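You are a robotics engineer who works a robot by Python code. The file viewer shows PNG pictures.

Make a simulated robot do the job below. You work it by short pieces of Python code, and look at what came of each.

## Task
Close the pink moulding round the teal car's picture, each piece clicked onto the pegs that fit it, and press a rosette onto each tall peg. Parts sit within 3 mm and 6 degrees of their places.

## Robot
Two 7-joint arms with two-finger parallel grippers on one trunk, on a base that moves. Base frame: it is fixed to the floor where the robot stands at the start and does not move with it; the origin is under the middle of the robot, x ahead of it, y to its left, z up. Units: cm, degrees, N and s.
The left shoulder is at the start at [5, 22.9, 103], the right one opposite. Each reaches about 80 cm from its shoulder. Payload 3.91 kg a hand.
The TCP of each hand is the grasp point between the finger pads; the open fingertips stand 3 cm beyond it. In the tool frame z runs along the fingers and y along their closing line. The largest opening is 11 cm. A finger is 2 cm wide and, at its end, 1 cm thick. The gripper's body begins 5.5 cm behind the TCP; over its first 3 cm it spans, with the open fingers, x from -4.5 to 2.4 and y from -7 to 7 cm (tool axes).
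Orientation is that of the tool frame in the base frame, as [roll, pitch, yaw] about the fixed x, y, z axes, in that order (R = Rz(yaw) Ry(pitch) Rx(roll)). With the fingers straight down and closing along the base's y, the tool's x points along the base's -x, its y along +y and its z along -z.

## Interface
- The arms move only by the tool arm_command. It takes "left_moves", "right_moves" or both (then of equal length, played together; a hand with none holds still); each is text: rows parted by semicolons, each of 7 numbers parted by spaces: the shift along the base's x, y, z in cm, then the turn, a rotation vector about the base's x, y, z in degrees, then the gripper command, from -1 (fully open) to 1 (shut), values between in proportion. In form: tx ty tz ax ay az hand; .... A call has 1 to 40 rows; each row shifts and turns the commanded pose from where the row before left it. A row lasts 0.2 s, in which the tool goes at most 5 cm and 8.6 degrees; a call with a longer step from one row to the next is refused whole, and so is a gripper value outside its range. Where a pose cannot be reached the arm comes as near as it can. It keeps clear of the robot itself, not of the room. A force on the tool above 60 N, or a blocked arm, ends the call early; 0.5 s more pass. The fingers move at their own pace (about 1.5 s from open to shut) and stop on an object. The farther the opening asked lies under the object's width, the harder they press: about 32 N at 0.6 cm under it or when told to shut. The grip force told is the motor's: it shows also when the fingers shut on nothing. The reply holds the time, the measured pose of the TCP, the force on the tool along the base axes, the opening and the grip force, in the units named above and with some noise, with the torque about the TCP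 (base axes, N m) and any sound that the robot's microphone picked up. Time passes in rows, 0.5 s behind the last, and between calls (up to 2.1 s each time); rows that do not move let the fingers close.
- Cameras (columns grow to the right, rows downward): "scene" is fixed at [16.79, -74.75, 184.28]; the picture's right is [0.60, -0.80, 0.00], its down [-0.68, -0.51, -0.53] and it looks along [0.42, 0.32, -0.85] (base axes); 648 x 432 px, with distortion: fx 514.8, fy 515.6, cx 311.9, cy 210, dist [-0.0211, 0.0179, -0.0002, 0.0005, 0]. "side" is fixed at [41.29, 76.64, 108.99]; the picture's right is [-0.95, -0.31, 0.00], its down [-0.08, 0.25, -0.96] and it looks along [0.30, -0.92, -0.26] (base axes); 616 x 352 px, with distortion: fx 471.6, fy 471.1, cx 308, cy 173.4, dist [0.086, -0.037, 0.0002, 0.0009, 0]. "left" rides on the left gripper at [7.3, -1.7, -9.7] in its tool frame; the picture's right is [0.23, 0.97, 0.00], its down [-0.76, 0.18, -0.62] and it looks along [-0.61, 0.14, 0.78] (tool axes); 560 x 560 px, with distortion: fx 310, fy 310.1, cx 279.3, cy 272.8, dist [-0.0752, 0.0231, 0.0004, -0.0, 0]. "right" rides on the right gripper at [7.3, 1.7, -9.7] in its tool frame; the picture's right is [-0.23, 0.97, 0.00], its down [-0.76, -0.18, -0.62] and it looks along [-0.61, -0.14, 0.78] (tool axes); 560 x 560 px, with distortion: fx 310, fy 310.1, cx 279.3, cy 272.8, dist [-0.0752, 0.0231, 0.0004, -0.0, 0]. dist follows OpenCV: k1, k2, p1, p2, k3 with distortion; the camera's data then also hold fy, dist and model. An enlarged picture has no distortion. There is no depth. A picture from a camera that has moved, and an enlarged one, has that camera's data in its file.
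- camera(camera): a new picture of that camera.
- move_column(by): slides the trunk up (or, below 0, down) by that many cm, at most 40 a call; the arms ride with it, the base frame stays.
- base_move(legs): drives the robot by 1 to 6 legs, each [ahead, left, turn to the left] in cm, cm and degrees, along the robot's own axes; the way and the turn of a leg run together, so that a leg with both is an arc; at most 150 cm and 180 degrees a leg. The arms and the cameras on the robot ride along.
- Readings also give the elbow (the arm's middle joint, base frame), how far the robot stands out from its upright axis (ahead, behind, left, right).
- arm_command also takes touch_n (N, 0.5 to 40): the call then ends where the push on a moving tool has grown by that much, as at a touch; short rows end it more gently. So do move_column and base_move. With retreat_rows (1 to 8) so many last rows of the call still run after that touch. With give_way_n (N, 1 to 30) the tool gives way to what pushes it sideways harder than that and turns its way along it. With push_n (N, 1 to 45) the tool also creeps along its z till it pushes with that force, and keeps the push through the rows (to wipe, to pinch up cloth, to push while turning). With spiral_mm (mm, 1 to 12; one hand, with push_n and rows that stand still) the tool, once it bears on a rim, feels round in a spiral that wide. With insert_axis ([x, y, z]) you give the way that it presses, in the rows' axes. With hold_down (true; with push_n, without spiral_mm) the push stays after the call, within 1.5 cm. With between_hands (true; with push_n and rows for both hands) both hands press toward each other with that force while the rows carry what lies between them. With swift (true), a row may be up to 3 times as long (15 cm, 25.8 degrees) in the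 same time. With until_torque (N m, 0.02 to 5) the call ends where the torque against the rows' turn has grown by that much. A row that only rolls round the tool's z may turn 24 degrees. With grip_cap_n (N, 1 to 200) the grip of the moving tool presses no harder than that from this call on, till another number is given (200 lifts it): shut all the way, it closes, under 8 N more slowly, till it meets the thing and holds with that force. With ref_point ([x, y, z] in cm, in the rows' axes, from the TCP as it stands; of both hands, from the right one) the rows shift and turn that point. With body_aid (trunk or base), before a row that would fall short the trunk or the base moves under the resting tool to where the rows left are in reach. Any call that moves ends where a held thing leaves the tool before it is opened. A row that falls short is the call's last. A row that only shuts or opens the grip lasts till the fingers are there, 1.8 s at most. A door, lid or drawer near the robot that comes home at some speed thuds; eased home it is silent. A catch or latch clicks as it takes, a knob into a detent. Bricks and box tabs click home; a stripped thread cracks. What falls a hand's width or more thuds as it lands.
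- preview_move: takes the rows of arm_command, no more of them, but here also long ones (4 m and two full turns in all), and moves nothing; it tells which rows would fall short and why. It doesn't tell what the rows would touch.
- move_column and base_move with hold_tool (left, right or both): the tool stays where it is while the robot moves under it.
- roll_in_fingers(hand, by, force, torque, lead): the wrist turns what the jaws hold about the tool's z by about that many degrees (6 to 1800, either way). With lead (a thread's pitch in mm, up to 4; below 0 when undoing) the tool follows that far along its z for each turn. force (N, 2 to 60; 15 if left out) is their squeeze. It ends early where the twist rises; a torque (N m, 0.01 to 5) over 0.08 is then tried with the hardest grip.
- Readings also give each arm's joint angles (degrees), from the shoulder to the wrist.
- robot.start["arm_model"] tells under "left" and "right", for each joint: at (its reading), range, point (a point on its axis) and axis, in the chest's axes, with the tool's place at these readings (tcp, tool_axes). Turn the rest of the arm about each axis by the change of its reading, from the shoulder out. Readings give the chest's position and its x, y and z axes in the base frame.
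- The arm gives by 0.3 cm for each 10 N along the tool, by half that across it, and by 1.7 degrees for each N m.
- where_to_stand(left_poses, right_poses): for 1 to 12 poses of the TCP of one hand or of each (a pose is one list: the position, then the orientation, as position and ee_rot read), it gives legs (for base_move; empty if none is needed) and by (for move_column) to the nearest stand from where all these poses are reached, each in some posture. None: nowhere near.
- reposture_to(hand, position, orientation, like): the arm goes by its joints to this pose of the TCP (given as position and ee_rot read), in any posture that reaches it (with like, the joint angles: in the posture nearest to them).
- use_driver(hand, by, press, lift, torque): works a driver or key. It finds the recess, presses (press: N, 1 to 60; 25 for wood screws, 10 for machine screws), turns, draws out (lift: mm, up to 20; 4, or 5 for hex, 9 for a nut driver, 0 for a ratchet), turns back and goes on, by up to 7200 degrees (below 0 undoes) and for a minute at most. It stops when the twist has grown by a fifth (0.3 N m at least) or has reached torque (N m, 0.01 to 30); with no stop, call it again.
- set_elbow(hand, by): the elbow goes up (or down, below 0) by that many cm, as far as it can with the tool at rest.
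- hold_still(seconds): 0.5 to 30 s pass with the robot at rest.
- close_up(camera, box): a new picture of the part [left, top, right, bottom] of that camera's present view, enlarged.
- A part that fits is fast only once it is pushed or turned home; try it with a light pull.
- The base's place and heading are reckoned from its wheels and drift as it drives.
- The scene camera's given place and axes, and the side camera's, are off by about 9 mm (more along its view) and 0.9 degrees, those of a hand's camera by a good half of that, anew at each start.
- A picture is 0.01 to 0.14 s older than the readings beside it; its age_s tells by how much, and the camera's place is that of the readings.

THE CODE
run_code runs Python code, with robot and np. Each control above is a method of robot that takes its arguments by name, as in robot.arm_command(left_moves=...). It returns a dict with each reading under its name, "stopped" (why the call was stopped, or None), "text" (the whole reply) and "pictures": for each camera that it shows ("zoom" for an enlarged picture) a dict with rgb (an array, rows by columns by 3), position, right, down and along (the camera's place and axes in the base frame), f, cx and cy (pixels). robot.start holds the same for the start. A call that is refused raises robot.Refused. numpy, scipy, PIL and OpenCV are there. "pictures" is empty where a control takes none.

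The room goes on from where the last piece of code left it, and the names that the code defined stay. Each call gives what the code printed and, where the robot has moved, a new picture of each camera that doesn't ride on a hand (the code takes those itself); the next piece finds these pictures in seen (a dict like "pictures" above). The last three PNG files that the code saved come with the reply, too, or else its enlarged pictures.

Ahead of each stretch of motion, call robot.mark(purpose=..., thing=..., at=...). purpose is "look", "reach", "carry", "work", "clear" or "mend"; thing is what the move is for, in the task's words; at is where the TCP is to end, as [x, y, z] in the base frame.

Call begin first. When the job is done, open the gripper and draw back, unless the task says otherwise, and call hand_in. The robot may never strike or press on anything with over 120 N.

Request:
begin()

```text
The code runs in /workdir/runs/start0.
time_s: 0.0
left_position: [48.89, 18.84, 104.86]
left_ee_rot: [-180.0, 0.0, -179.9]
left_ft_force: [0.1, -0.2, -0.2]
left_wrist_torque: [0.01, 0.02, 0.0]
left_grip_width: 11.01
left_finger_force: 0.1
left_joint angles: [110.2, 34.8, -81.8, 81.3, -75.7, 111.5, -129.5]
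left_elbow: [29.74, 38.8, 112.43]
right_position: [38.82, -15.18, 105.0]
right_ee_rot: [179.9, 0.0, 180.0]
right_ft_force: [-1.1, -0.1, -0.1]
right_wrist_torque: [0.02, 0.0, -0.01]
right_grip_width: 11.01
right_finger_force: 0.0
right_joint angles: [105.7, 37.9, -69.4, 104.5, -68.5, 115.2, -106.3]
right_elbow: [29.52, -40.98, 110.52]
trunk travel left (down, up): [-25.0, 25.3]
robot x, y, heading: [-0.13, -0.06, 0.1]
stands out: [53.8, 29.5, 45.7, 47.3]
chest position: [0.09, -0.05, 102.97]
chest axes: [[1.0, 0.0, 0.0], [0.0, 1.0, 0.0], [0.0, 0.0, 1.0]]
at 0 s; pictures: scene, side
```

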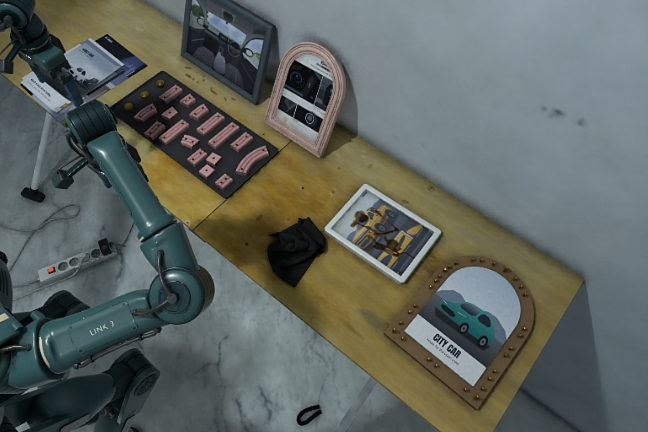

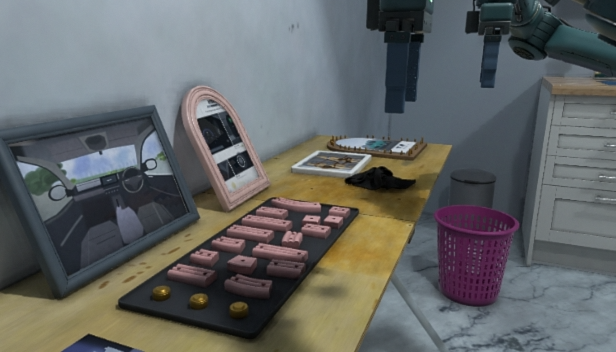

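```python
from PIL import Image
import cv2, json
print(robot.start.keys())
print(robot.start["arm_model"])
def save(p,name,scale=1):
    im=Image.fromarray(np.asarray(p['rgb']).astype(np.uint8))
    if scale!=1: im=im.resize((int(im.width*scale),int(im.height*scale)),Image.LANCZOS)
    im.save(name)
def info(p): return {k:(v if k!='rgb' else np.asarray(v).shape) for k,v in p.items()}
z1=robot.close_up(camera='scene',box=[370,240,560,420])['pictures']['zoom']
z2=robot.close_up(camera='scene',box=[105,60,285,205])['pictures']['zoom']
z3=robot.close_up(camera='side',box=[110,180,370,345])['pictures']['zoom']
for z,n in((z1,'z1'),(z2,'z2'),(z3,'z3')):
    save(z,n+'.png'); print(info(z))
```

```text
dict_keys(['stopped', 'text', 'time_s', 'left_position', 'left_ee_rot', 'left_ft_force', 'left_wrist_torque', 'left_grip_width', 'left_finger_force', 'left_joint angles', 'left_elbow', 'right_position', 'right_ee_rot', 'right_ft_force', 'right_wrist_torque', 'right_grip_width', 'right_finger_force', 'right_joint angles', 'right_elbow', 'trunk travel left (down, up)', 'robot x, y, heading', 'stands out', 'chest position', 'chest axes', 'pictures', 'arm_model'])
{'left': {'at': [110.19, 34.81, -81.82, 81.32, -75.66, 111.55, -129.49], 'range': [[-66.0, 170.0], [-23.0, 147.0], [-147.0, 147.0], [2.0, 144.0], [-164.0, 164.0], [-115.0, 115.0], [-172.0, 172.0]], 'point': [[5.0, 16.46, 0.0], [5.0, 22.9, 0.0], [12.17, 28.21, 2.64], [29.85, 38.97, 9.44], [36.91, 33.46, 13.43], [48.99, 18.83, 20.93], [48.99, 18.83, 15.43]], 'axis': [[0.0, -1.0, 0.0], [-0.3452, 0.0, 0.9385], [-0.7705, -0.5709, -0.2834], [0.4179, -0.1168, -0.901], [-0.5921, 0.7172, -0.3675], [0.7711, 0.6367, 0.0003], [-0.0004, 0.0001, 1.0]], 'slides': [False, False, False, False, False, False, False], 'tcp': [49.0, 18.83, 1.93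], 'tool_axes': [[-1.0, -0.0009, -0.0004], [-0.0009, 1.0, -0.0001], [0.0004, -0.0001, -1.0]]}, 'right': {'at': [105.74, 37.94, -69.42, 104.5, -68.54, 115.16, -106.29], 'range': [[-66.0, 170.0], [-23.0, 147.0], [-147.0, 147.0], [2.0, 144.0], [-164.0, 164.0], [-115.0, 115.0], [-172.0, 172.0]], 'point': [[5.0, -16.46, 0.0], [5.0, -22.9, 0.0], [12.06, -28.62, 1.99], [29.45, -40.48, 7.62], [33.59, -32.96, 12.37], [38.76, -15.24, 21.04], [38.76, -15.24, 15.54]], 'axis': [[0.0, -1.0, 0.0], [0.2713, 0.0, -0.9625], [0.7591, -0.6148, 0.214], [-0.4621, -0.2773, 0.8424], [0.2539, 0.8688, 0.4252], [-0.9599, 0.2805, 0.0], [0.0, 0.0001, -1.0]], 'slides': [False, False, False, False, False, False, False], 'tcp': [38.76, -15.24, 2.04], 'tool_axes': [[-1.0, 0.0001, 0.0], [0.0001, 1.0, 0.0001], [0.0, 0.0001, -1.0]]}}
{'position': array([ 16.79, -74.75, 184.28]), 'right': array([ 0.6011, -0.7992,  0.    ]), 'down': array([-0.6794, -0.511 , -0.5267]), 'along': array([ 0.4209,  0.3166, -0.8501]), 'f': 1242.0, 'cx': -46.9, 'cy': -72.4, 'age_s': 0.025, 'rgb': (436, 648, 3)}
{'position': array([ 16.79, -74.75, 184.28]), 'right': array([ 0.6011, -0.7992,  0.    ]), 'down': array([-0.6794, -0.511 , -0.5267]), 'along': array([ 0.4209,  0.3166, -0.8501]), 'f': 1544.1, 'cx': 676.0, 'cy': 451.1, 'age_s': 0.025, 'rgb': (436, 648, 3)}
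{'position': array([ 41.29,  76.64, 108.99]), 'right': array([-0.9501, -0.3119,  0.    ]), 'down': array([-0.0826,  0.2515, -0.9643]), 'along': array([ 0.3008, -0.9162, -0.2647]), 'f': 1019.4, 'cx': 452.4, 'cy': -14.1, 'age_s': 0.016, 'rgb': (353, 616, 3)}
at 0 s; pictures: z1.png, z2.png, z3.png
```

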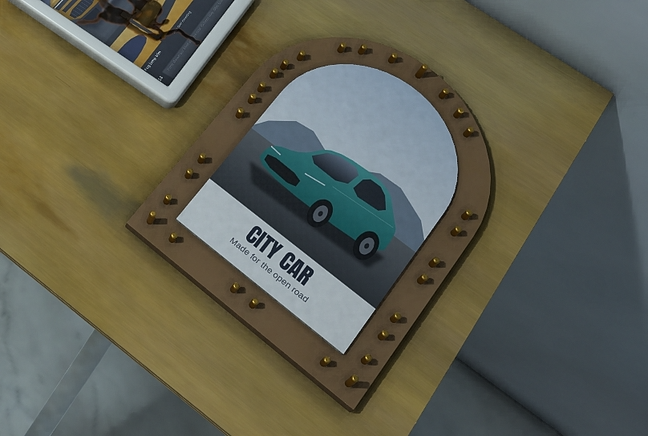

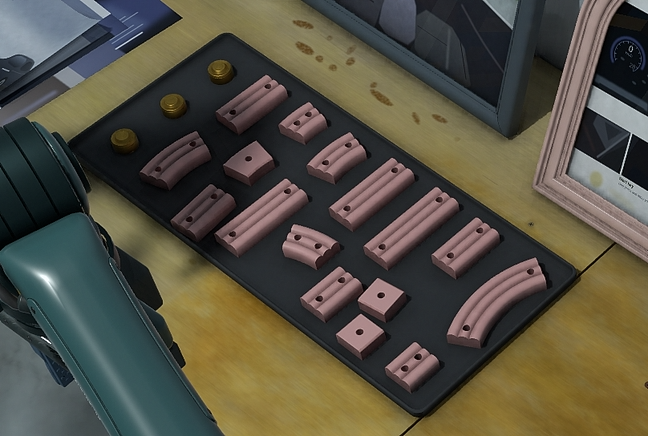

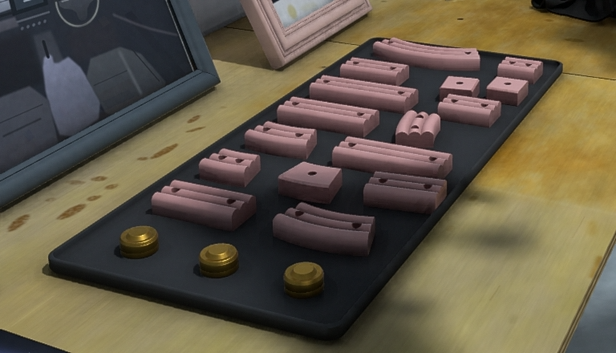

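```python
Z={}
def cu(cam,box,name=None):
    z=robot.close_up(camera=cam,box=box)['pictures']['zoom']
    if name: Z[name]=z; save(z,name+'.png',1.5)
    return z
cu('scene',[430,245,545,325],'fa');cu('scene',[378,290,486,362],'fb');cu('scene',[430,335,545,412],'fc')
for k in Z: print(k,info(Z[k]))
```

```text
fa {'position': array([ 16.79, -74.75, 184.28]), 'right': array([ 0.6011, -0.7992,  0.    ]), 'down': array([-0.6794, -0.511 , -0.5267]), 'along': array([ 0.4209,  0.3166, -0.8501]), 'f': 2794.5, 'cx': -631.8, 'cy': -189.8, 'age_s': 0.025, 'rgb': (436, 648, 3)}
fb {'position': array([ 16.79, -74.75, 184.28]), 'right': array([ 0.6011, -0.7992,  0.    ]), 'down': array([-0.6794, -0.511 , -0.5267]), 'along': array([ 0.4209,  0.3166, -0.8501]), 'f': 3072.7, 'cx': -394.7, 'cy': -475.0, 'age_s': 0.025, 'rgb': (436, 648, 3)}
fc {'position': array([ 16.79, -74.75, 184.28]), 'right': array([ 0.6011, -0.7992,  0.    ]), 'down': array([-0.6794, -0.511 , -0.5267]), 'along': array([ 0.4209,  0.3166, -0.8501]), 'f': 2878.0, 'cx': -661.3, 'cy': -698.1, 'age_s': 0.025, 'rgb': (436, 648, 3)}
at 0 s; pictures: fa.png, fb.png, fc.png
```

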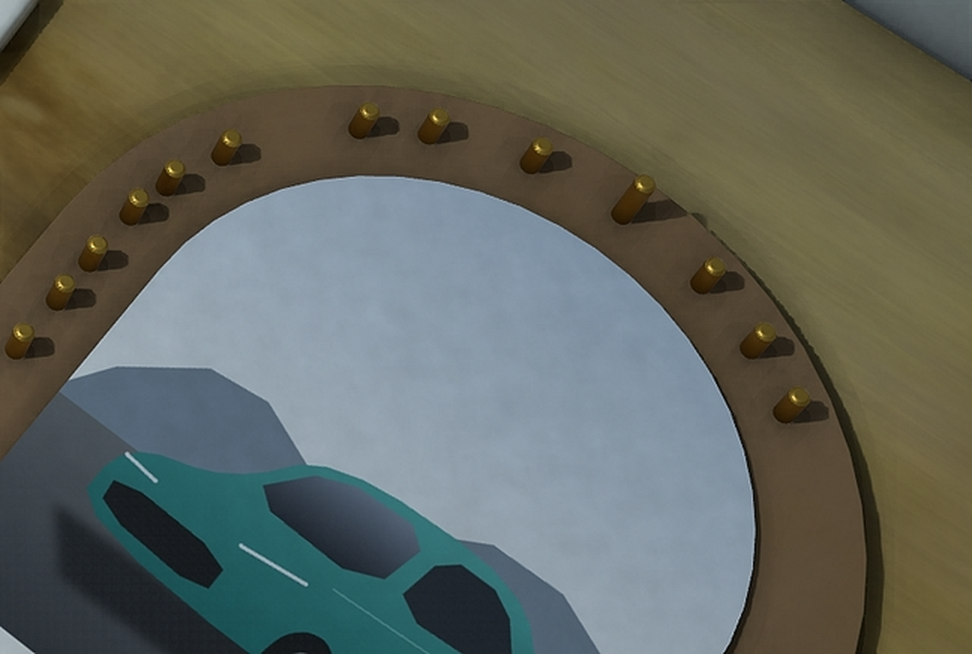

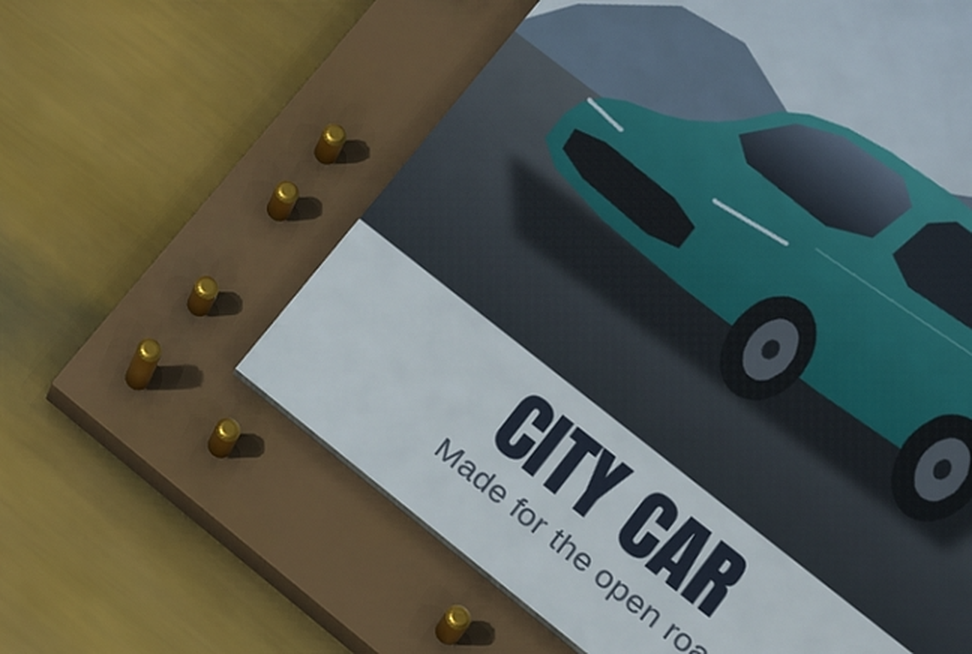

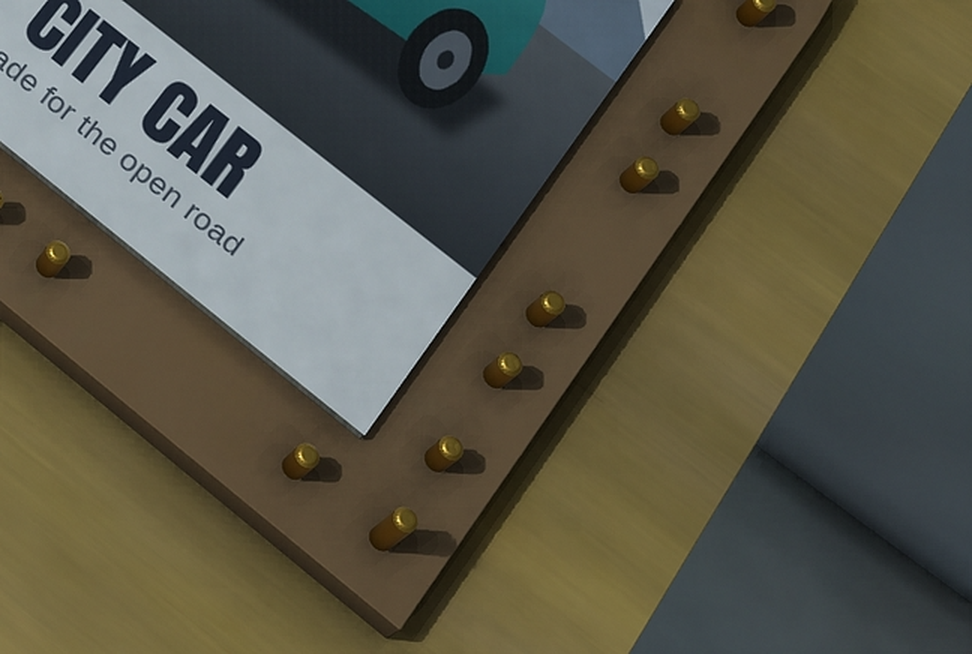

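```python
cu('side',[320,120,430,175],'sf')
L0=robot.camera(camera='left')['pictures']['left'];R0=robot.camera(camera='right')['pictures']['right']
save(L0,'L0.png',1.5);save(R0,'R0.png',1.5)
print(info(L0),info(R0))
print(info(robot.start['pictures']['scene']))
```

```text
{'position': array([ 41.67,  17.23, 114.54]), 'right': array([-2.281e-01,  9.736e-01,  2.000e-04]), 'down': array([0.7607, 0.1781, 0.6241]), 'along': array([ 0.6077,  0.1425, -0.7813]), 'f': 310.0, 'cx': 279.3, 'cy': 272.8, 'fy': 310.1, 'dist': array([-0.0752,  0.0231,  0.0004, -0.    ,  0.    ]), 'model': 'radial', 'age_s': 0.044, 'rgb': (560, 560, 3)} {'position': array([ 31.28, -13.45, 114.87]), 'right': array([2.280e-01, 9.736e-01, 5.000e-04]), 'down': array([ 0.7612, -0.1785,  0.6235]), 'along': array([ 0.6072, -0.1418, -0.7818]), 'f': 310.0, 'cx': 279.3, 'cy': 272.8, 'fy': 310.1, 'dist': array([-0.0752,  0.0231,  0.0004, -0.    ,  0.    ]), 'model': 'radial', 'age_s': 0.019, 'rgb': (560, 560, 3)}
{'position': array([ 16.79, -74.75, 184.28]), 'right': array([ 0.6011, -0.7992,  0.    ]), 'down': array([-0.6794, -0.511 , -0.5267]), 'along': array([ 0.4209,  0.3166, -0.8501]), 'f': 514.8, 'cx': 311.9, 'cy': 210.0, 'fy': 515.6, 'dist': array([-0.0211,  0.0179, -0.0002,  0.0005,  0.    ]), 'model': 'radial', 'age_s': 0.025, 'rgb': (432, 648, 3)}
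at 0 s; pictures: sf.png, L0.png, R0.png
```

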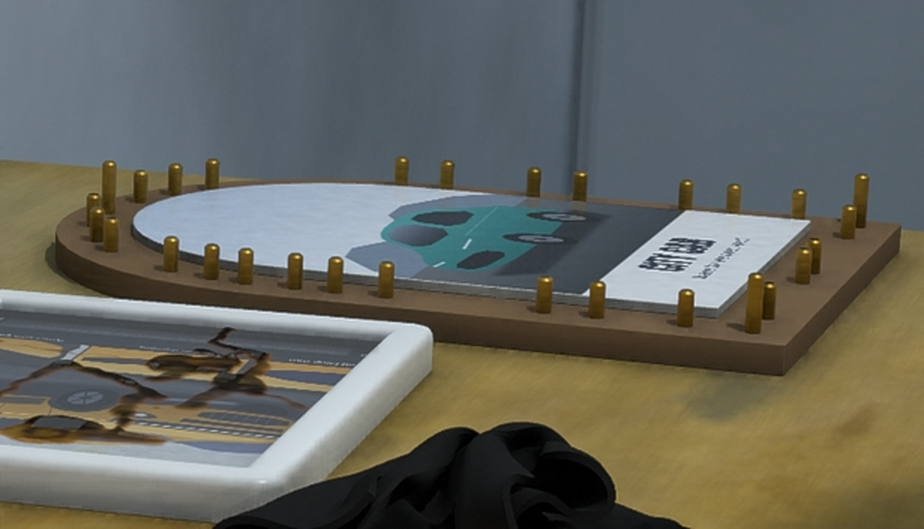

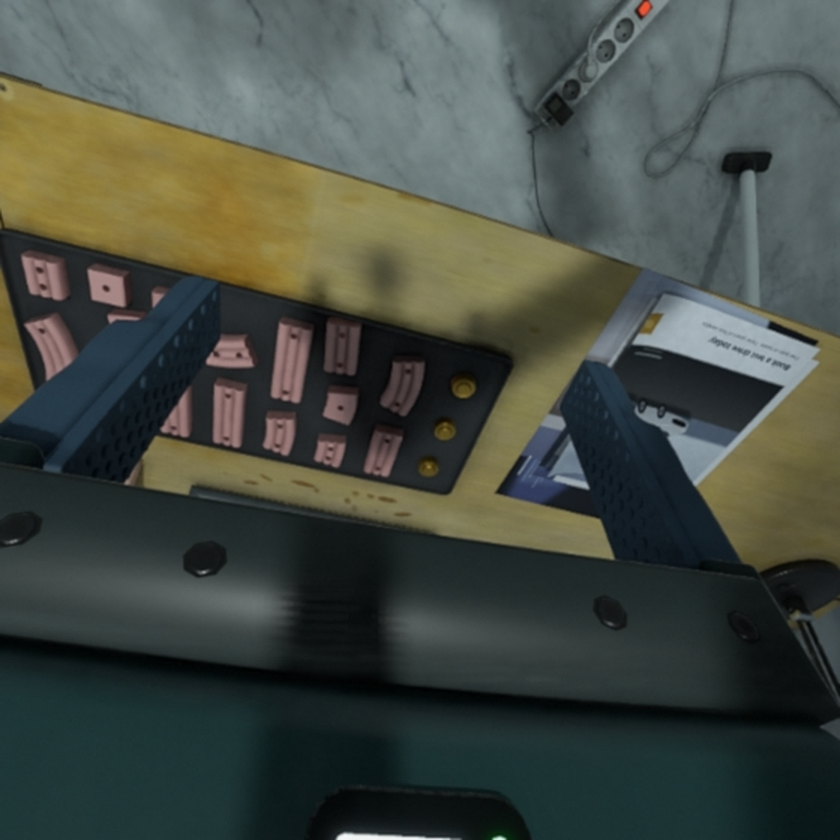

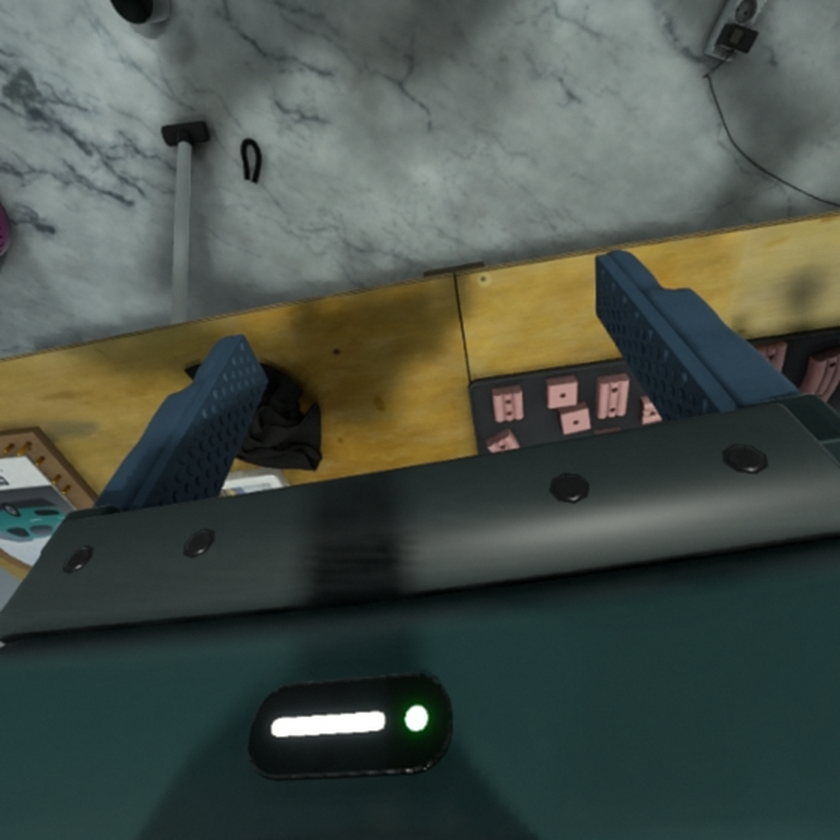

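```python
def ray(p,u,v):
    u=np.atleast_1d(np.asarray(u,float));v=np.atleast_1d(np.asarray(v,float))
    fy=p.get('fy',p['f'])
    if 'dist' in p and p['dist'] is not None:
        K=np.array([[p['f'],0,p['cx']],[0,fy,p['cy']],[0,0,1.]])
        xy=cv2.undistortPoints(np.stack([u,v],1).reshape(-1,1,2),K,np.asarray(p['dist'],float)).reshape(-1,2)
    else: xy=np.stack([(u-p['cx'])/p['f'],(v-p['cy'])/fy],1)
    d=xy[:,:1]*p['right']+xy[:,1:]*p['down']+p['along']
    return d/np.linalg.norm(d,axis=1,keepdims=True)
def proj(p,X):
    X=np.atleast_2d(np.asarray(X,float))-p['position']
    z=X@p['along'];x=X@p['right']/z;y=X@p['down']/z
    fy=p.get('fy',p['f'])
    if 'dist' in p and p['dist'] is not None:
        k1,k2,p1,p2,k3=p['dist'];r2=x*x+y*y;rad=1+k1*r2+k2*r2**2+k3*r2**3
        x,y=x*rad+2*p1*x*y+p2*(r2+2*x*x),y*rad+p1*(r2+2*y*y)+2*p2*x*y
    return np.stack([p['f']*x+p['cx'],fy*y+p['cy']],1)
def onz(p,u,v,z):
    d=ray(p,u,v);t=(z-p['position'][2])/d[:,2]
    return p['position']+d*t[:,None]
def tri(obs):
    A=np.zeros((3,3));b=np.zeros(3)
    for p,u,v in obs:
        d=ray(p,u,v)[0];M=np.eye(3)-np.outer(d,d);A+=M;b+=M@p['position']
    X=np.linalg.solve(A,b)
    return X,[np.linalg.norm((np.eye(3)-np.outer(ray(p,u,v)[0],ray(p,u,v)[0]))@(X-p['position'])) for p,u,v in obs]
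np.set_printoptions(precision=2,suppress=True,linewidth=160)
print(tri([(z2,123,136),(z3,304,272),(L0,462/1.5,386/1.5)]))
print(tri([(z2,220,67),(z3,139,234),(L0,428/1.5,467/1.5)]))
print(tri([(z2,248,158),(z3,311,173),(L0,340/1.5,407/1.5)]))
print(tri([(z2,360,331),(z3,508,82),(L0,107/1.5,288/1.5),(R0,562/1.5,395/1.5)]))
print(tri([(Z['fb'],148/1.5,349/1.5),(Z['sf'],755/1.5,276/1.5)]))
print(tri([(Z['fc'],404/1.5,517/1.5),(Z['sf'],862/1.5,176/1.5)]))
print(tri([(Z['fa'],643/1.5,184/1.5),(Z['sf'],109/1.5,163/1.5)]))
cu('scene',[125,72,233,144],'ta');cu('scene',[172,125,280,197],'tb');cu('scene',[145,98,253,170],'tc')
```

```text
(array([66.88, 27.76, 76.52]), [np.float64(0.157456259865372), np.float64(0.2887719245456304), np.float64(0.4032941307401916)])
(array([78.76, 27.1 , 76.6 ]), [np.float64(0.18586778124497347), np.float64(0.2142407319995846), np.float64(0.38562290793910003)])
(array([71.91, 16.18, 76.92]), [np.float64(0.24861759890911514), np.float64(0.24602820111774606), np.float64(0.46606026024649594)])
(array([63.25, -5.65, 76.78]), [np.float64(0.13954767882558683), np.float64(0.1324001865907393), np.float64(0.615996793433104), np.float64(0.6652811137435607)])
(array([ 56.04, -67.04,  78.11]), [np.float64(0.1847562947826054), np.float64(0.18475629478259167)])
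(array([ 54.16, -87.69,  78.13]), [np.float64(0.25664119601571594), np.float64(0.2566411960157264)])
(array([ 83.58, -79.87,  78.26]), [np.float64(0.0415584998634482), np.float64(0.04155849986345174)])
at 0 s; pictures: ta.png, tb.png, tc.png
```

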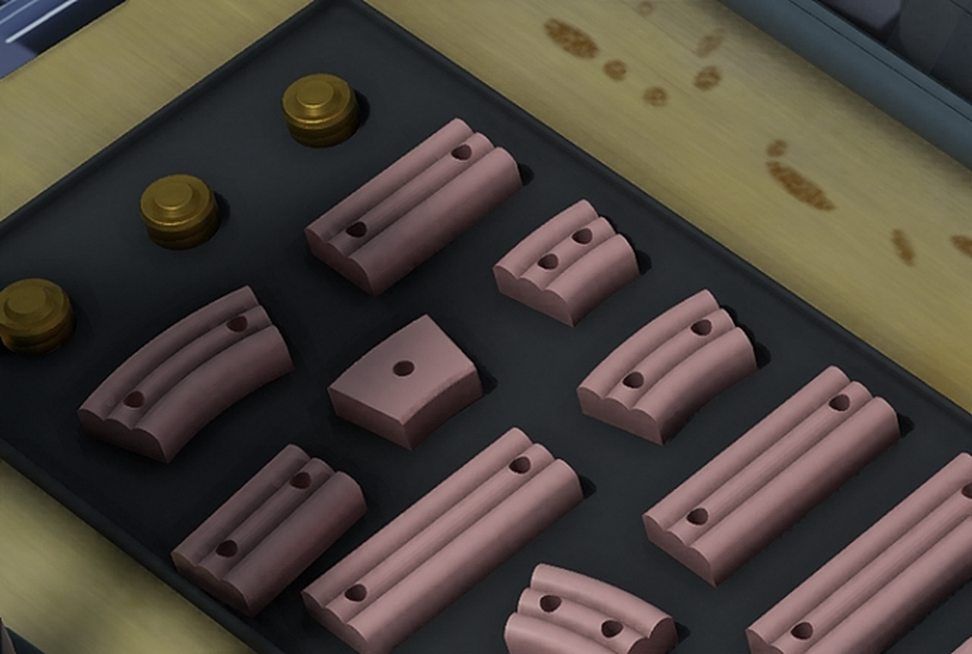

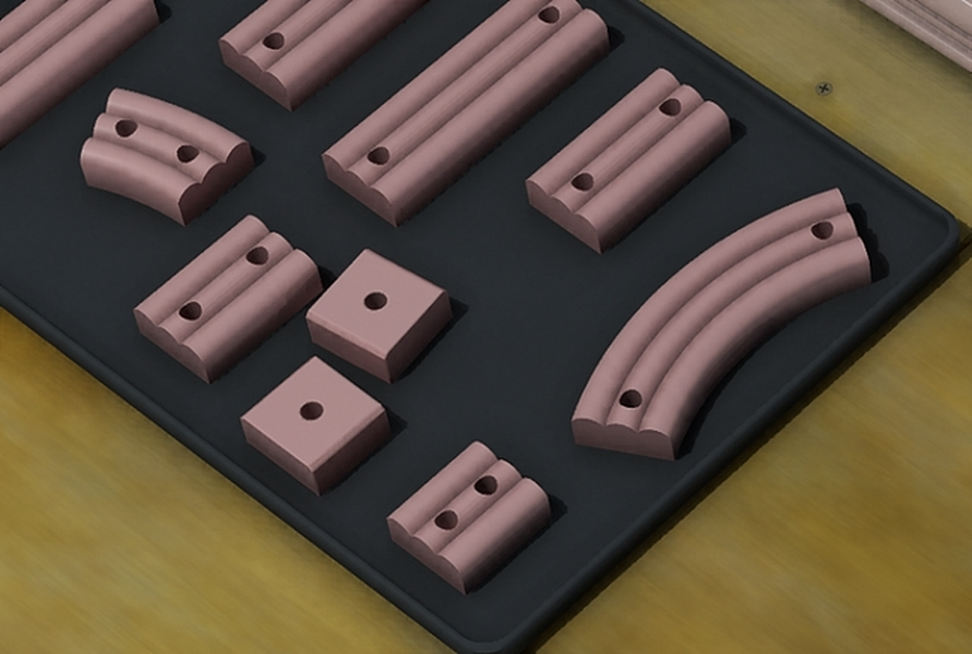

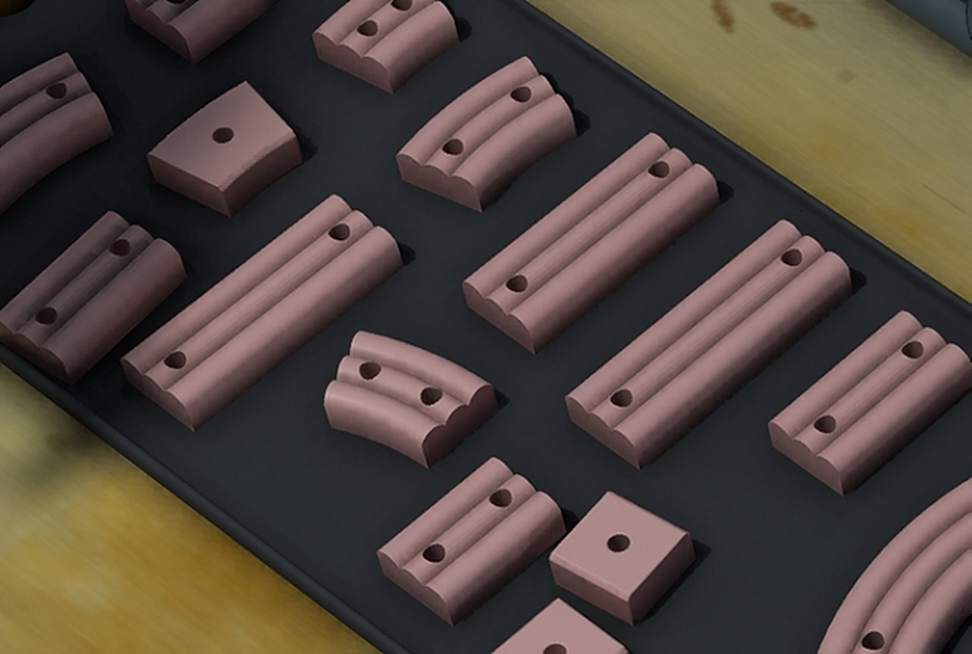

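```python
def P(n,u,v,z): return onz(Z[n],(u+.5)/1.5-.5,(v+.5)/1.5-.5,z)[0]
zh=76.75
holes={'s1':[('ta',355,229),('ta',461,152)],'a1':[('ta',548,261),('ta',582,236)],'a2':[('ta',633,380),('ta',701,327)],
's2':[('ta',697,516),('ta',839,402)],'s3':[('tb',378,156),('tb',549,14)],'s4':[('tb',583,181),('tb',670,106)],
'a3':[('tb',630,399),('tb',821,230)],'a4':[('ta',134,399),('ta',237,323)],'key':[('ta',403,368)],'s5':[('ta',227,548),('ta',301,480)],
's6':[('ta',356,593),('ta',520,464)],'a5':[('tb',126,128),('tb',187,153)],'s7':[('tb',190,311),('tb',257,255)],'c1':[('tb',375,300)],'c2':[('tb',311,410)],'s8':[('tb',446,519),('tb',485,485)],
'r1':[('ta',34,298)],'r2':[('ta',175,192)],'r3':[('ta',316,92)]}
H0={k:np.array([P(*h,zh) for h in v]) for k,v in holes.items()}
for k,v in H0.items():
    d=v[-1]-v[0];print(k,v.mean(0),'sp %.2f'%np.linalg.norm(d),'ang %.1f'%np.degrees(np.arctan2(d[1],d[0])))
zp=77.4
zfull=z1
pegs=[('TBL','fb',149,349),('L1','fb',206,287),('L2','fb',287,192),('L3','fb',334,134),('L4','fa',23,332),('L5','fa',64,284),('L6','fa',97,244),('L7','fa',138,198),('L8','fa',175,169),('L9','fa',231,138),('L10','fa',369,111),('L11','fa',440,117),('L12','fa',542,147),('TK','fa',644,184),('R10','fa',714,266),('R9','fa',765,332),('R8','fa',798,397),('R7',None,0,0),('R6','fc',763,2),('R5','fc',686,109),('R4','fc',646,166),('R3','fc',552,300),('R2','fc',509,362),('R1','fc',450,446),('TBR','fc',404,517),('B4','fc',307,453),('B3','fc',58,250),('B2','fb',459,615),('B1','fb',227,428)]
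G0={}
for n,c,u,v in pegs:
    z=78.15 if n[0]=='T' else zp
    G0[n]=P(c,u,v,z) if c else onz(z1,471,213,z)[0]
ks=list(G0)
for i,k in enumerate(ks):
    d=G0[ks[(i+1)%len(ks)]]-G0[k];print(k,G0[k],'-> %.2f'%np.linalg.norm(d[:2]),'ang %.1f'%np.degrees(np.arctan2(d[1],d[0])))
print(tri([(Z['fb'],206/1.5,287/1.5),(Z['sf'],686/1.5,292/1.5)]))
print(tri([(Z['fb'],53/1.5,385/1.5),(Z['sf'],783/1.5,345/1.5)]))
print(tri([(Z['fb'],47/1.5,398/1.5),(Z['sf'],783/1.5,374/1.5)]))
print(tri([(Z['fb'],236/1.5,368/1.5),(Z['sf'],718/1.5,309/1.5)]))
def ortho(ps,x0,x1,y0,y1,z,s=20):
    # up = +x, left = +y
    W=int((y1-y0)*s);Hh=int((x1-x0)*s)
    yy,xx=np.meshgrid(y1-(np.arange(W)+.5)/s,x1-(np.arange(Hh)+.5)/s)
    X=np.stack([xx.ravel(),yy.ravel(),np.full(xx.size,z)],1)
    out=np.zeros((Hh,W,3),np.uint8)
    for p in ps:
        uv=proj(p,X).astype(np.float32);im=np.asarray(p['rgb']).astype(np.uint8)
        r=cv2.remap(im,uv[:,0].reshape(Hh,W),uv[:,1].reshape(Hh,W),cv2.INTER_CUBIC)
        m=((uv[:,0]>=0)&(uv[:,0]<im.shape[1]-1)&(uv[:,1]>=0)&(uv[:,1]<im.shape[0]-1)&((X-p['position'])@p['along']>0)).reshape(Hh,W)
        out[m]=r[m]
    return out
S0=robot.start['pictures']['scene']
Image.fromarray(ortho([S0,z2,Z['ta'],Z['tb'],Z['tc']],55,87,-18,34,76.6,24)).save('o1.png')
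Image.fromarray(ortho([S0],30,110,-110,70,75,7)).save('o2.png')
Image.fromarray(ortho([S0,z1,Z['fa'],Z['fb'],Z['fc']],48,90,-96,-60,76.2,24)).save('o3.png')
```

```text
s1 [77.19 21.54 76.75] sp 4.45 ang -3.7
a1 [78.38 15.75 76.75] sp 1.43 ang -4.2
a2 [77.08 10.09 76.75] sp 2.89 ang -3.2
s2 [75.81  4.61 76.75] sp 6.02 ang -3.2
s3 [74.99 -1.02 76.75] sp 7.24 ang -3.1
s4 [76.2  -6.43 76.75] sp 3.74 ang -2.8
a3 [ 73.14 -12.96  76.75] sp 8.07 ang -3.1
a4 [67.84 21.86 76.75] sp 4.14 ang -3.2
key [71.7  16.24 76.75] sp 0.00 ang 0.0
s5 [64.95 15.37 76.75] sp 3.25 ang 3.0
s6 [67.75 10.72 76.75] sp 6.64 ang -2.9
a5 [67.84  4.87 76.75] sp 2.17 ang -79.3
s7 [65.14 -0.46 76.75] sp 2.69 ang -2.8
c1 [67.34 -4.43 76.75] sp 0.00 ang 0.0
c2 [63.3  -5.66 76.75] sp 0.00 ang 0.0
s8 [ 63.57 -11.39  76.75] sp 1.55 ang -3.4
r1 [66.81 27.62 76.75] sp 0.00 ang 0.0
r2 [72.65 27.45 76.75] sp 0.00 ang 0.0
r3 [78.5  27.07 76.75] sp 0.00 ang 0.0
TBL [ 56.24 -67.05  78.15] -> 2.42 ang -5.3
L1 [ 58.65 -67.27  77.4 ] -> 3.25 ang -5.5
L2 [ 61.88 -67.58  77.4 ] -> 1.98 ang -4.2
L3 [ 63.85 -67.72  77.4 ] -> 5.98 ang -5.0
L4 [ 69.81 -68.25  77.4 ] -> 1.94 ang -5.5
L5 [ 71.74 -68.43  77.4 ] -> 1.61 ang -4.6
L6 [ 73.35 -68.56  77.4 ] -> 1.94 ang -6.5
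L7 [ 75.28 -68.78  77.4 ] -> 1.47 ang -15.4
L8 [ 76.69 -69.17  77.4 ] -> 1.97 ang -23.7
L9 [ 78.49 -69.97  77.4 ] -> 4.12 ang -41.2
L10 [ 81.6  -72.68  77.4 ] -> 1.99 ang -58.5
L11 [ 82.64 -74.38  77.4 ] -> 2.87 ang -72.2
L12 [ 83.51 -77.11  77.4 ] -> 2.78 ang -85.9
TK [ 83.72 -79.88  78.15] -> 2.77 ang -103.8
R10 [ 83.05 -82.57  77.4 ] -> 2.21 ang -116.4
R9 [ 82.07 -84.55  77.4 ] -> 1.97 ang -128.7
R8 [ 80.84 -86.09  77.4 ] -> 8.08 ang -155.0
R7 [ 73.52 -89.51  77.4 ] -> 2.09 ang 172.1
R6 [ 71.44 -89.22  77.4 ] -> 3.71 ang 174.4
R5 [ 67.75 -88.86  77.4 ] -> 1.92 ang 175.0
R4 [ 65.84 -88.69  77.4 ] -> 4.41 ang 175.0
R3 [ 61.45 -88.3   77.4 ] -> 1.98 ang 175.2
R2 [ 59.47 -88.14  77.4 ] -> 2.65 ang 174.9
R1 [ 56.83 -87.9   77.4 ] -> 2.41 ang 175.0
TBR [ 54.42 -87.69  78.15] -> 2.46 ang 85.4
B4 [ 54.62 -85.24  77.4 ] -> 7.20 ang 84.9
B3 [ 55.26 -78.06  77.4 ] -> 1.96 ang 84.7
B2 [ 55.44 -76.11  77.4 ] -> 6.64 ang 85.3
B1 [ 55.99 -69.5   77.4 ] -> 2.46 ang 84.2
(array([ 58.5 , -67.28,  77.3 ]), [np.float64(0.1786226856339091), np.float64(0.1786226856338924)])
(array([ 54.74, -65.53,  75.97]), [np.float64(0.15496086193739175), np.float64(0.1549608619373861)])
(array([ 54.71, -65.5 ,  74.92]), [np.float64(0.1908987644359769), np.float64(0.19089876443598783)])
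(array([ 57.52, -68.86,  76.4 ]), [np.float64(0.21228570015261064), np.float64(0.21228570015258996)])
at 0 s; pictures: o1.png, o2.png, o3.png
```

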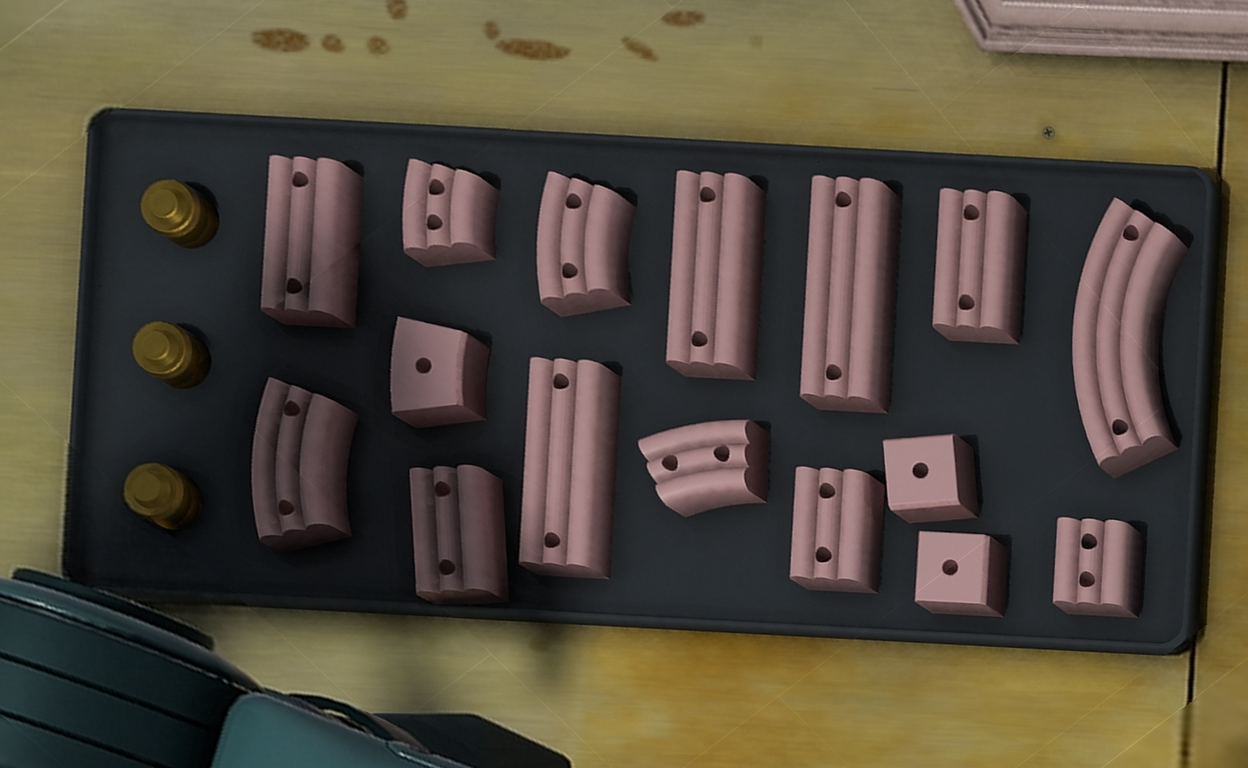

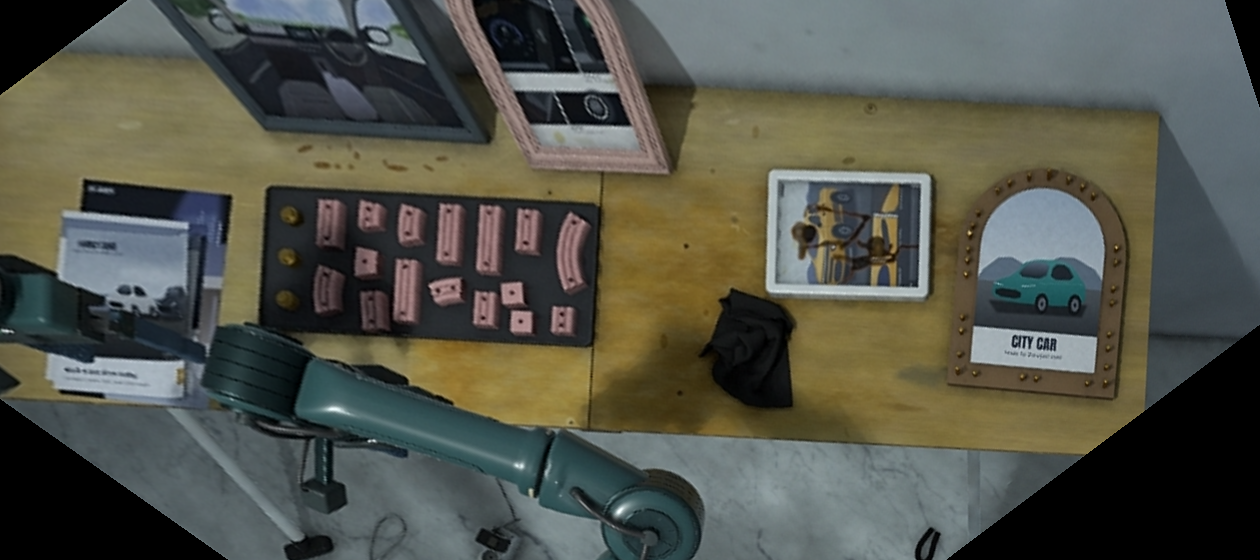

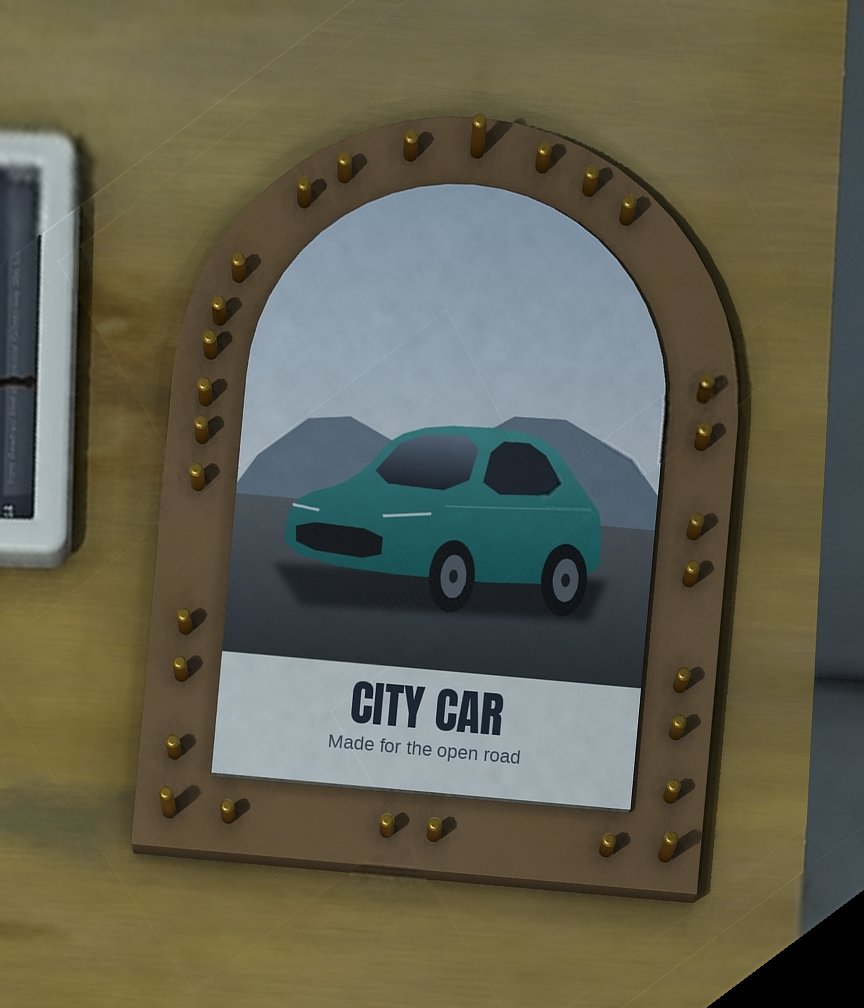

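```python
print('strip',tri([(S0,40,273),(R0,0,0)])[1] if 0 else '', onz(S0,[40,110],[275,250],3))
print('strap',onz(S0,[300,320],[422,408],0.5))
print('foot',onz(S0,[22,43],[192,198],1))
print('table edge',onz(S0,[193,450,0],[231,431,72],75))
print('R0 foot',onz(R0,[165/1.5,207/1.5],[135/1.5,130/1.5],1), onz(R0,[250/1.5],[160/1.5],0.5))
print('L0 foot',onz(L0,[725/1.5,770/1.5],[162/1.5,162/1.5],1),onz(L0,[550/1.5,660/1.5],[115/1.5,2/1.5],3))
z=cu('scene',[0,180,330,432],'fl')
Image.fromarray(ortho([R0,L0,S0],-30,110,-130,90,0,5)).save('o1.png')
Image.fromarray(ortho([L0,R0],-30,110,-130,90,0,5)).save('o2.png')
def pose(x,y,z,yaw=0): return [x,y,z,180,0,180+yaw]
print(robot.where_to_stand(right_poses=[pose(78,27,79),pose(83.7,-80,80,-90)]))
print(robot.where_to_stand(left_poses=[pose(78,27,79),pose(78,15,79),pose(65,15,79),pose(76,4,79)],right_poses=[pose(75,-1,79),pose(73,-13,79),pose(63,-11,79)]))
print(robot.where_to_stand(left_poses=[pose(56,-67,80),pose(83,-75,80,-72),pose(83.7,-80,80,-95)],right_poses=[pose(54,-88,80),pose(77,-88,80,25),pose(82.5,-83.5,80,-116)]))
```

```text
strip  [[19.85 58.96  3.  ]
 [43.52 45.55  3.  ]]
strap [[ 38.59 -53.33   0.5 ]
 [ 46.23 -56.03   0.5 ]]
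foot [[39.76 98.73  1.  ]
 [43.29 88.92  1.  ]]
table edge [[ 48.65 -14.49  75.  ]
 [ 46.25 -86.78  75.  ]
 [ 53.39  70.54  75.  ]]
R0 foot [[ 32.12 -70.77   1.  ]
 [ 33.62 -61.25   1.  ]] [[ 41.6  -54.85   0.5 ]]
L0 foot [[44.36 89.1   1.  ]
 [41.67 99.27  1.  ]] [[45.75 46.27  3.  ]
 [23.29 59.22  3.  ]]
{'stopped': None, 'text': 'legs: None\nby: None', 'legs': None, 'by': None, 'pictures': {}}
{'stopped': None, 'text': 'legs: [[30.0, 0.0, 0.0]]\nby: 0.0', 'legs': [[30.0, 0.0, 0.0]], 'by': 0.0, 'pictures': {}}
{'stopped': None, 'text': 'legs: None\nby: None', 'legs': None, 'by': None, 'pictures': {}}
at 0 s; pictures: scene, side, fl.png, o1.png, o2.png
```

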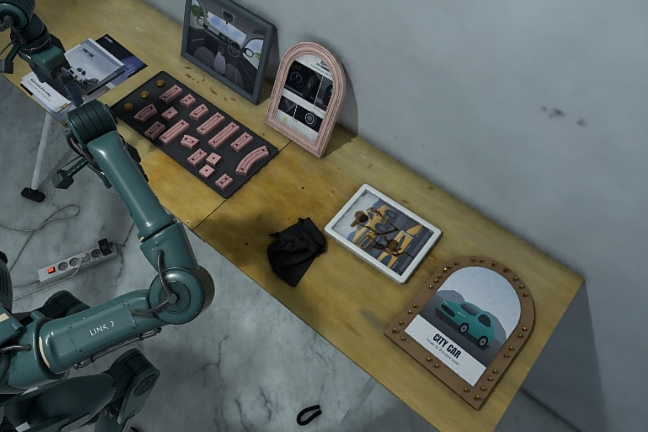

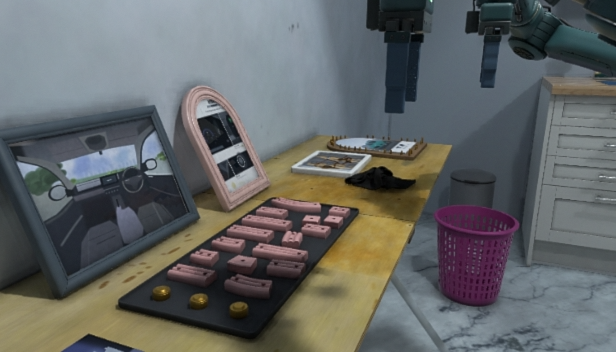

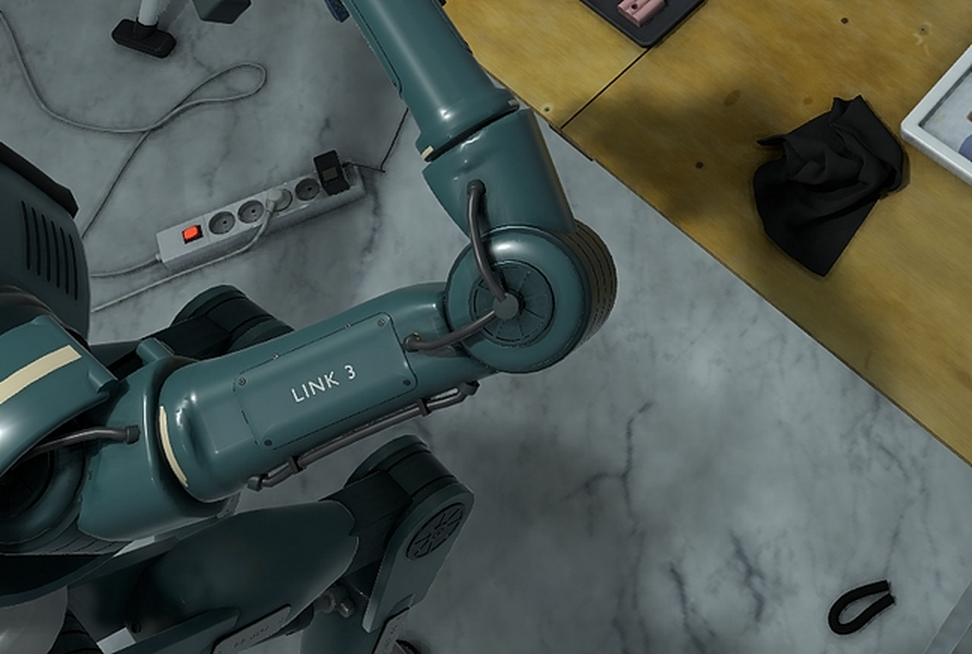

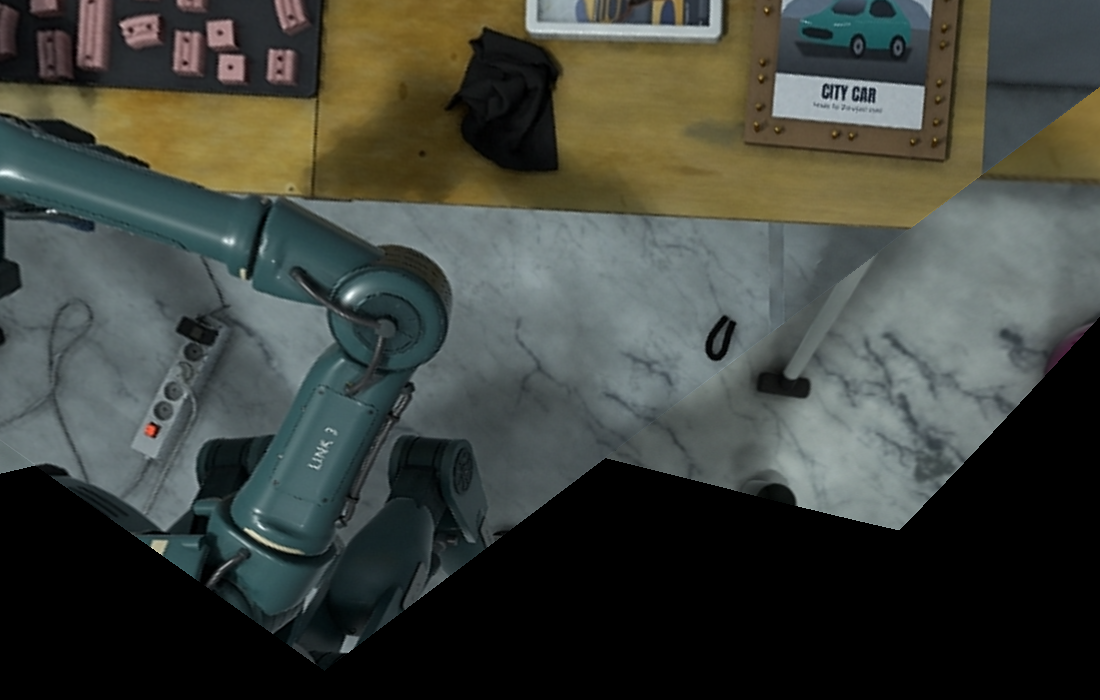

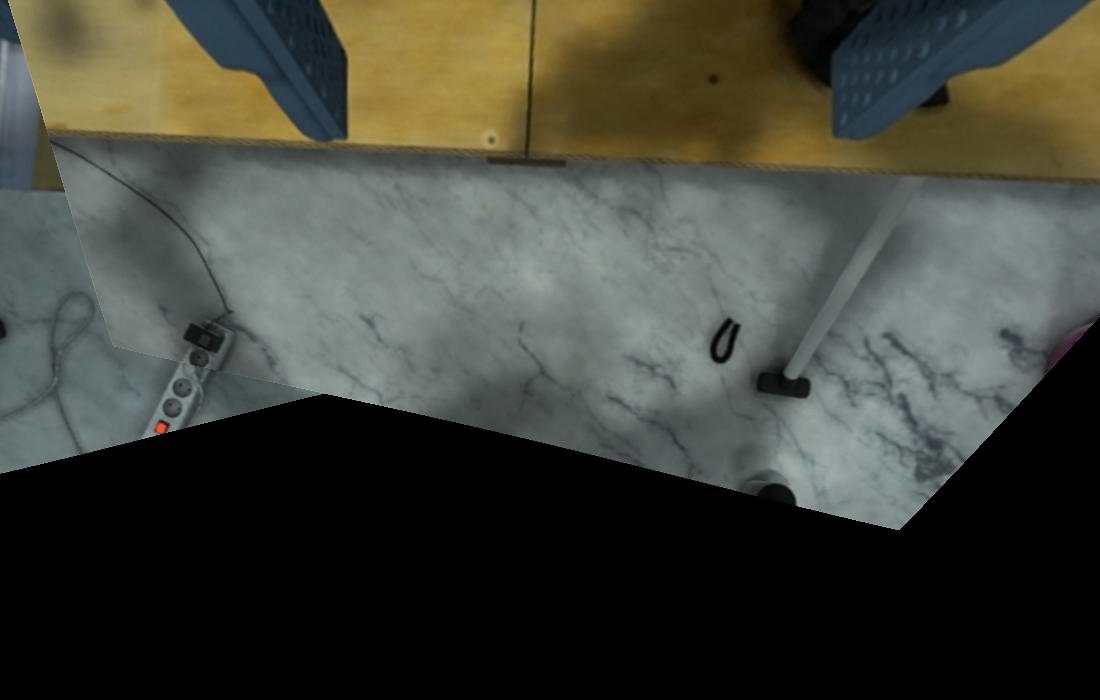

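```python
cu('right',[0,0,200,200],'g1');cu('side',[380,150,616,352],'g2');cu('scene',[0,300,220,432],'g3')
```

```text
at 0 s; pictures: g1.png, g2.png, g3.png
```

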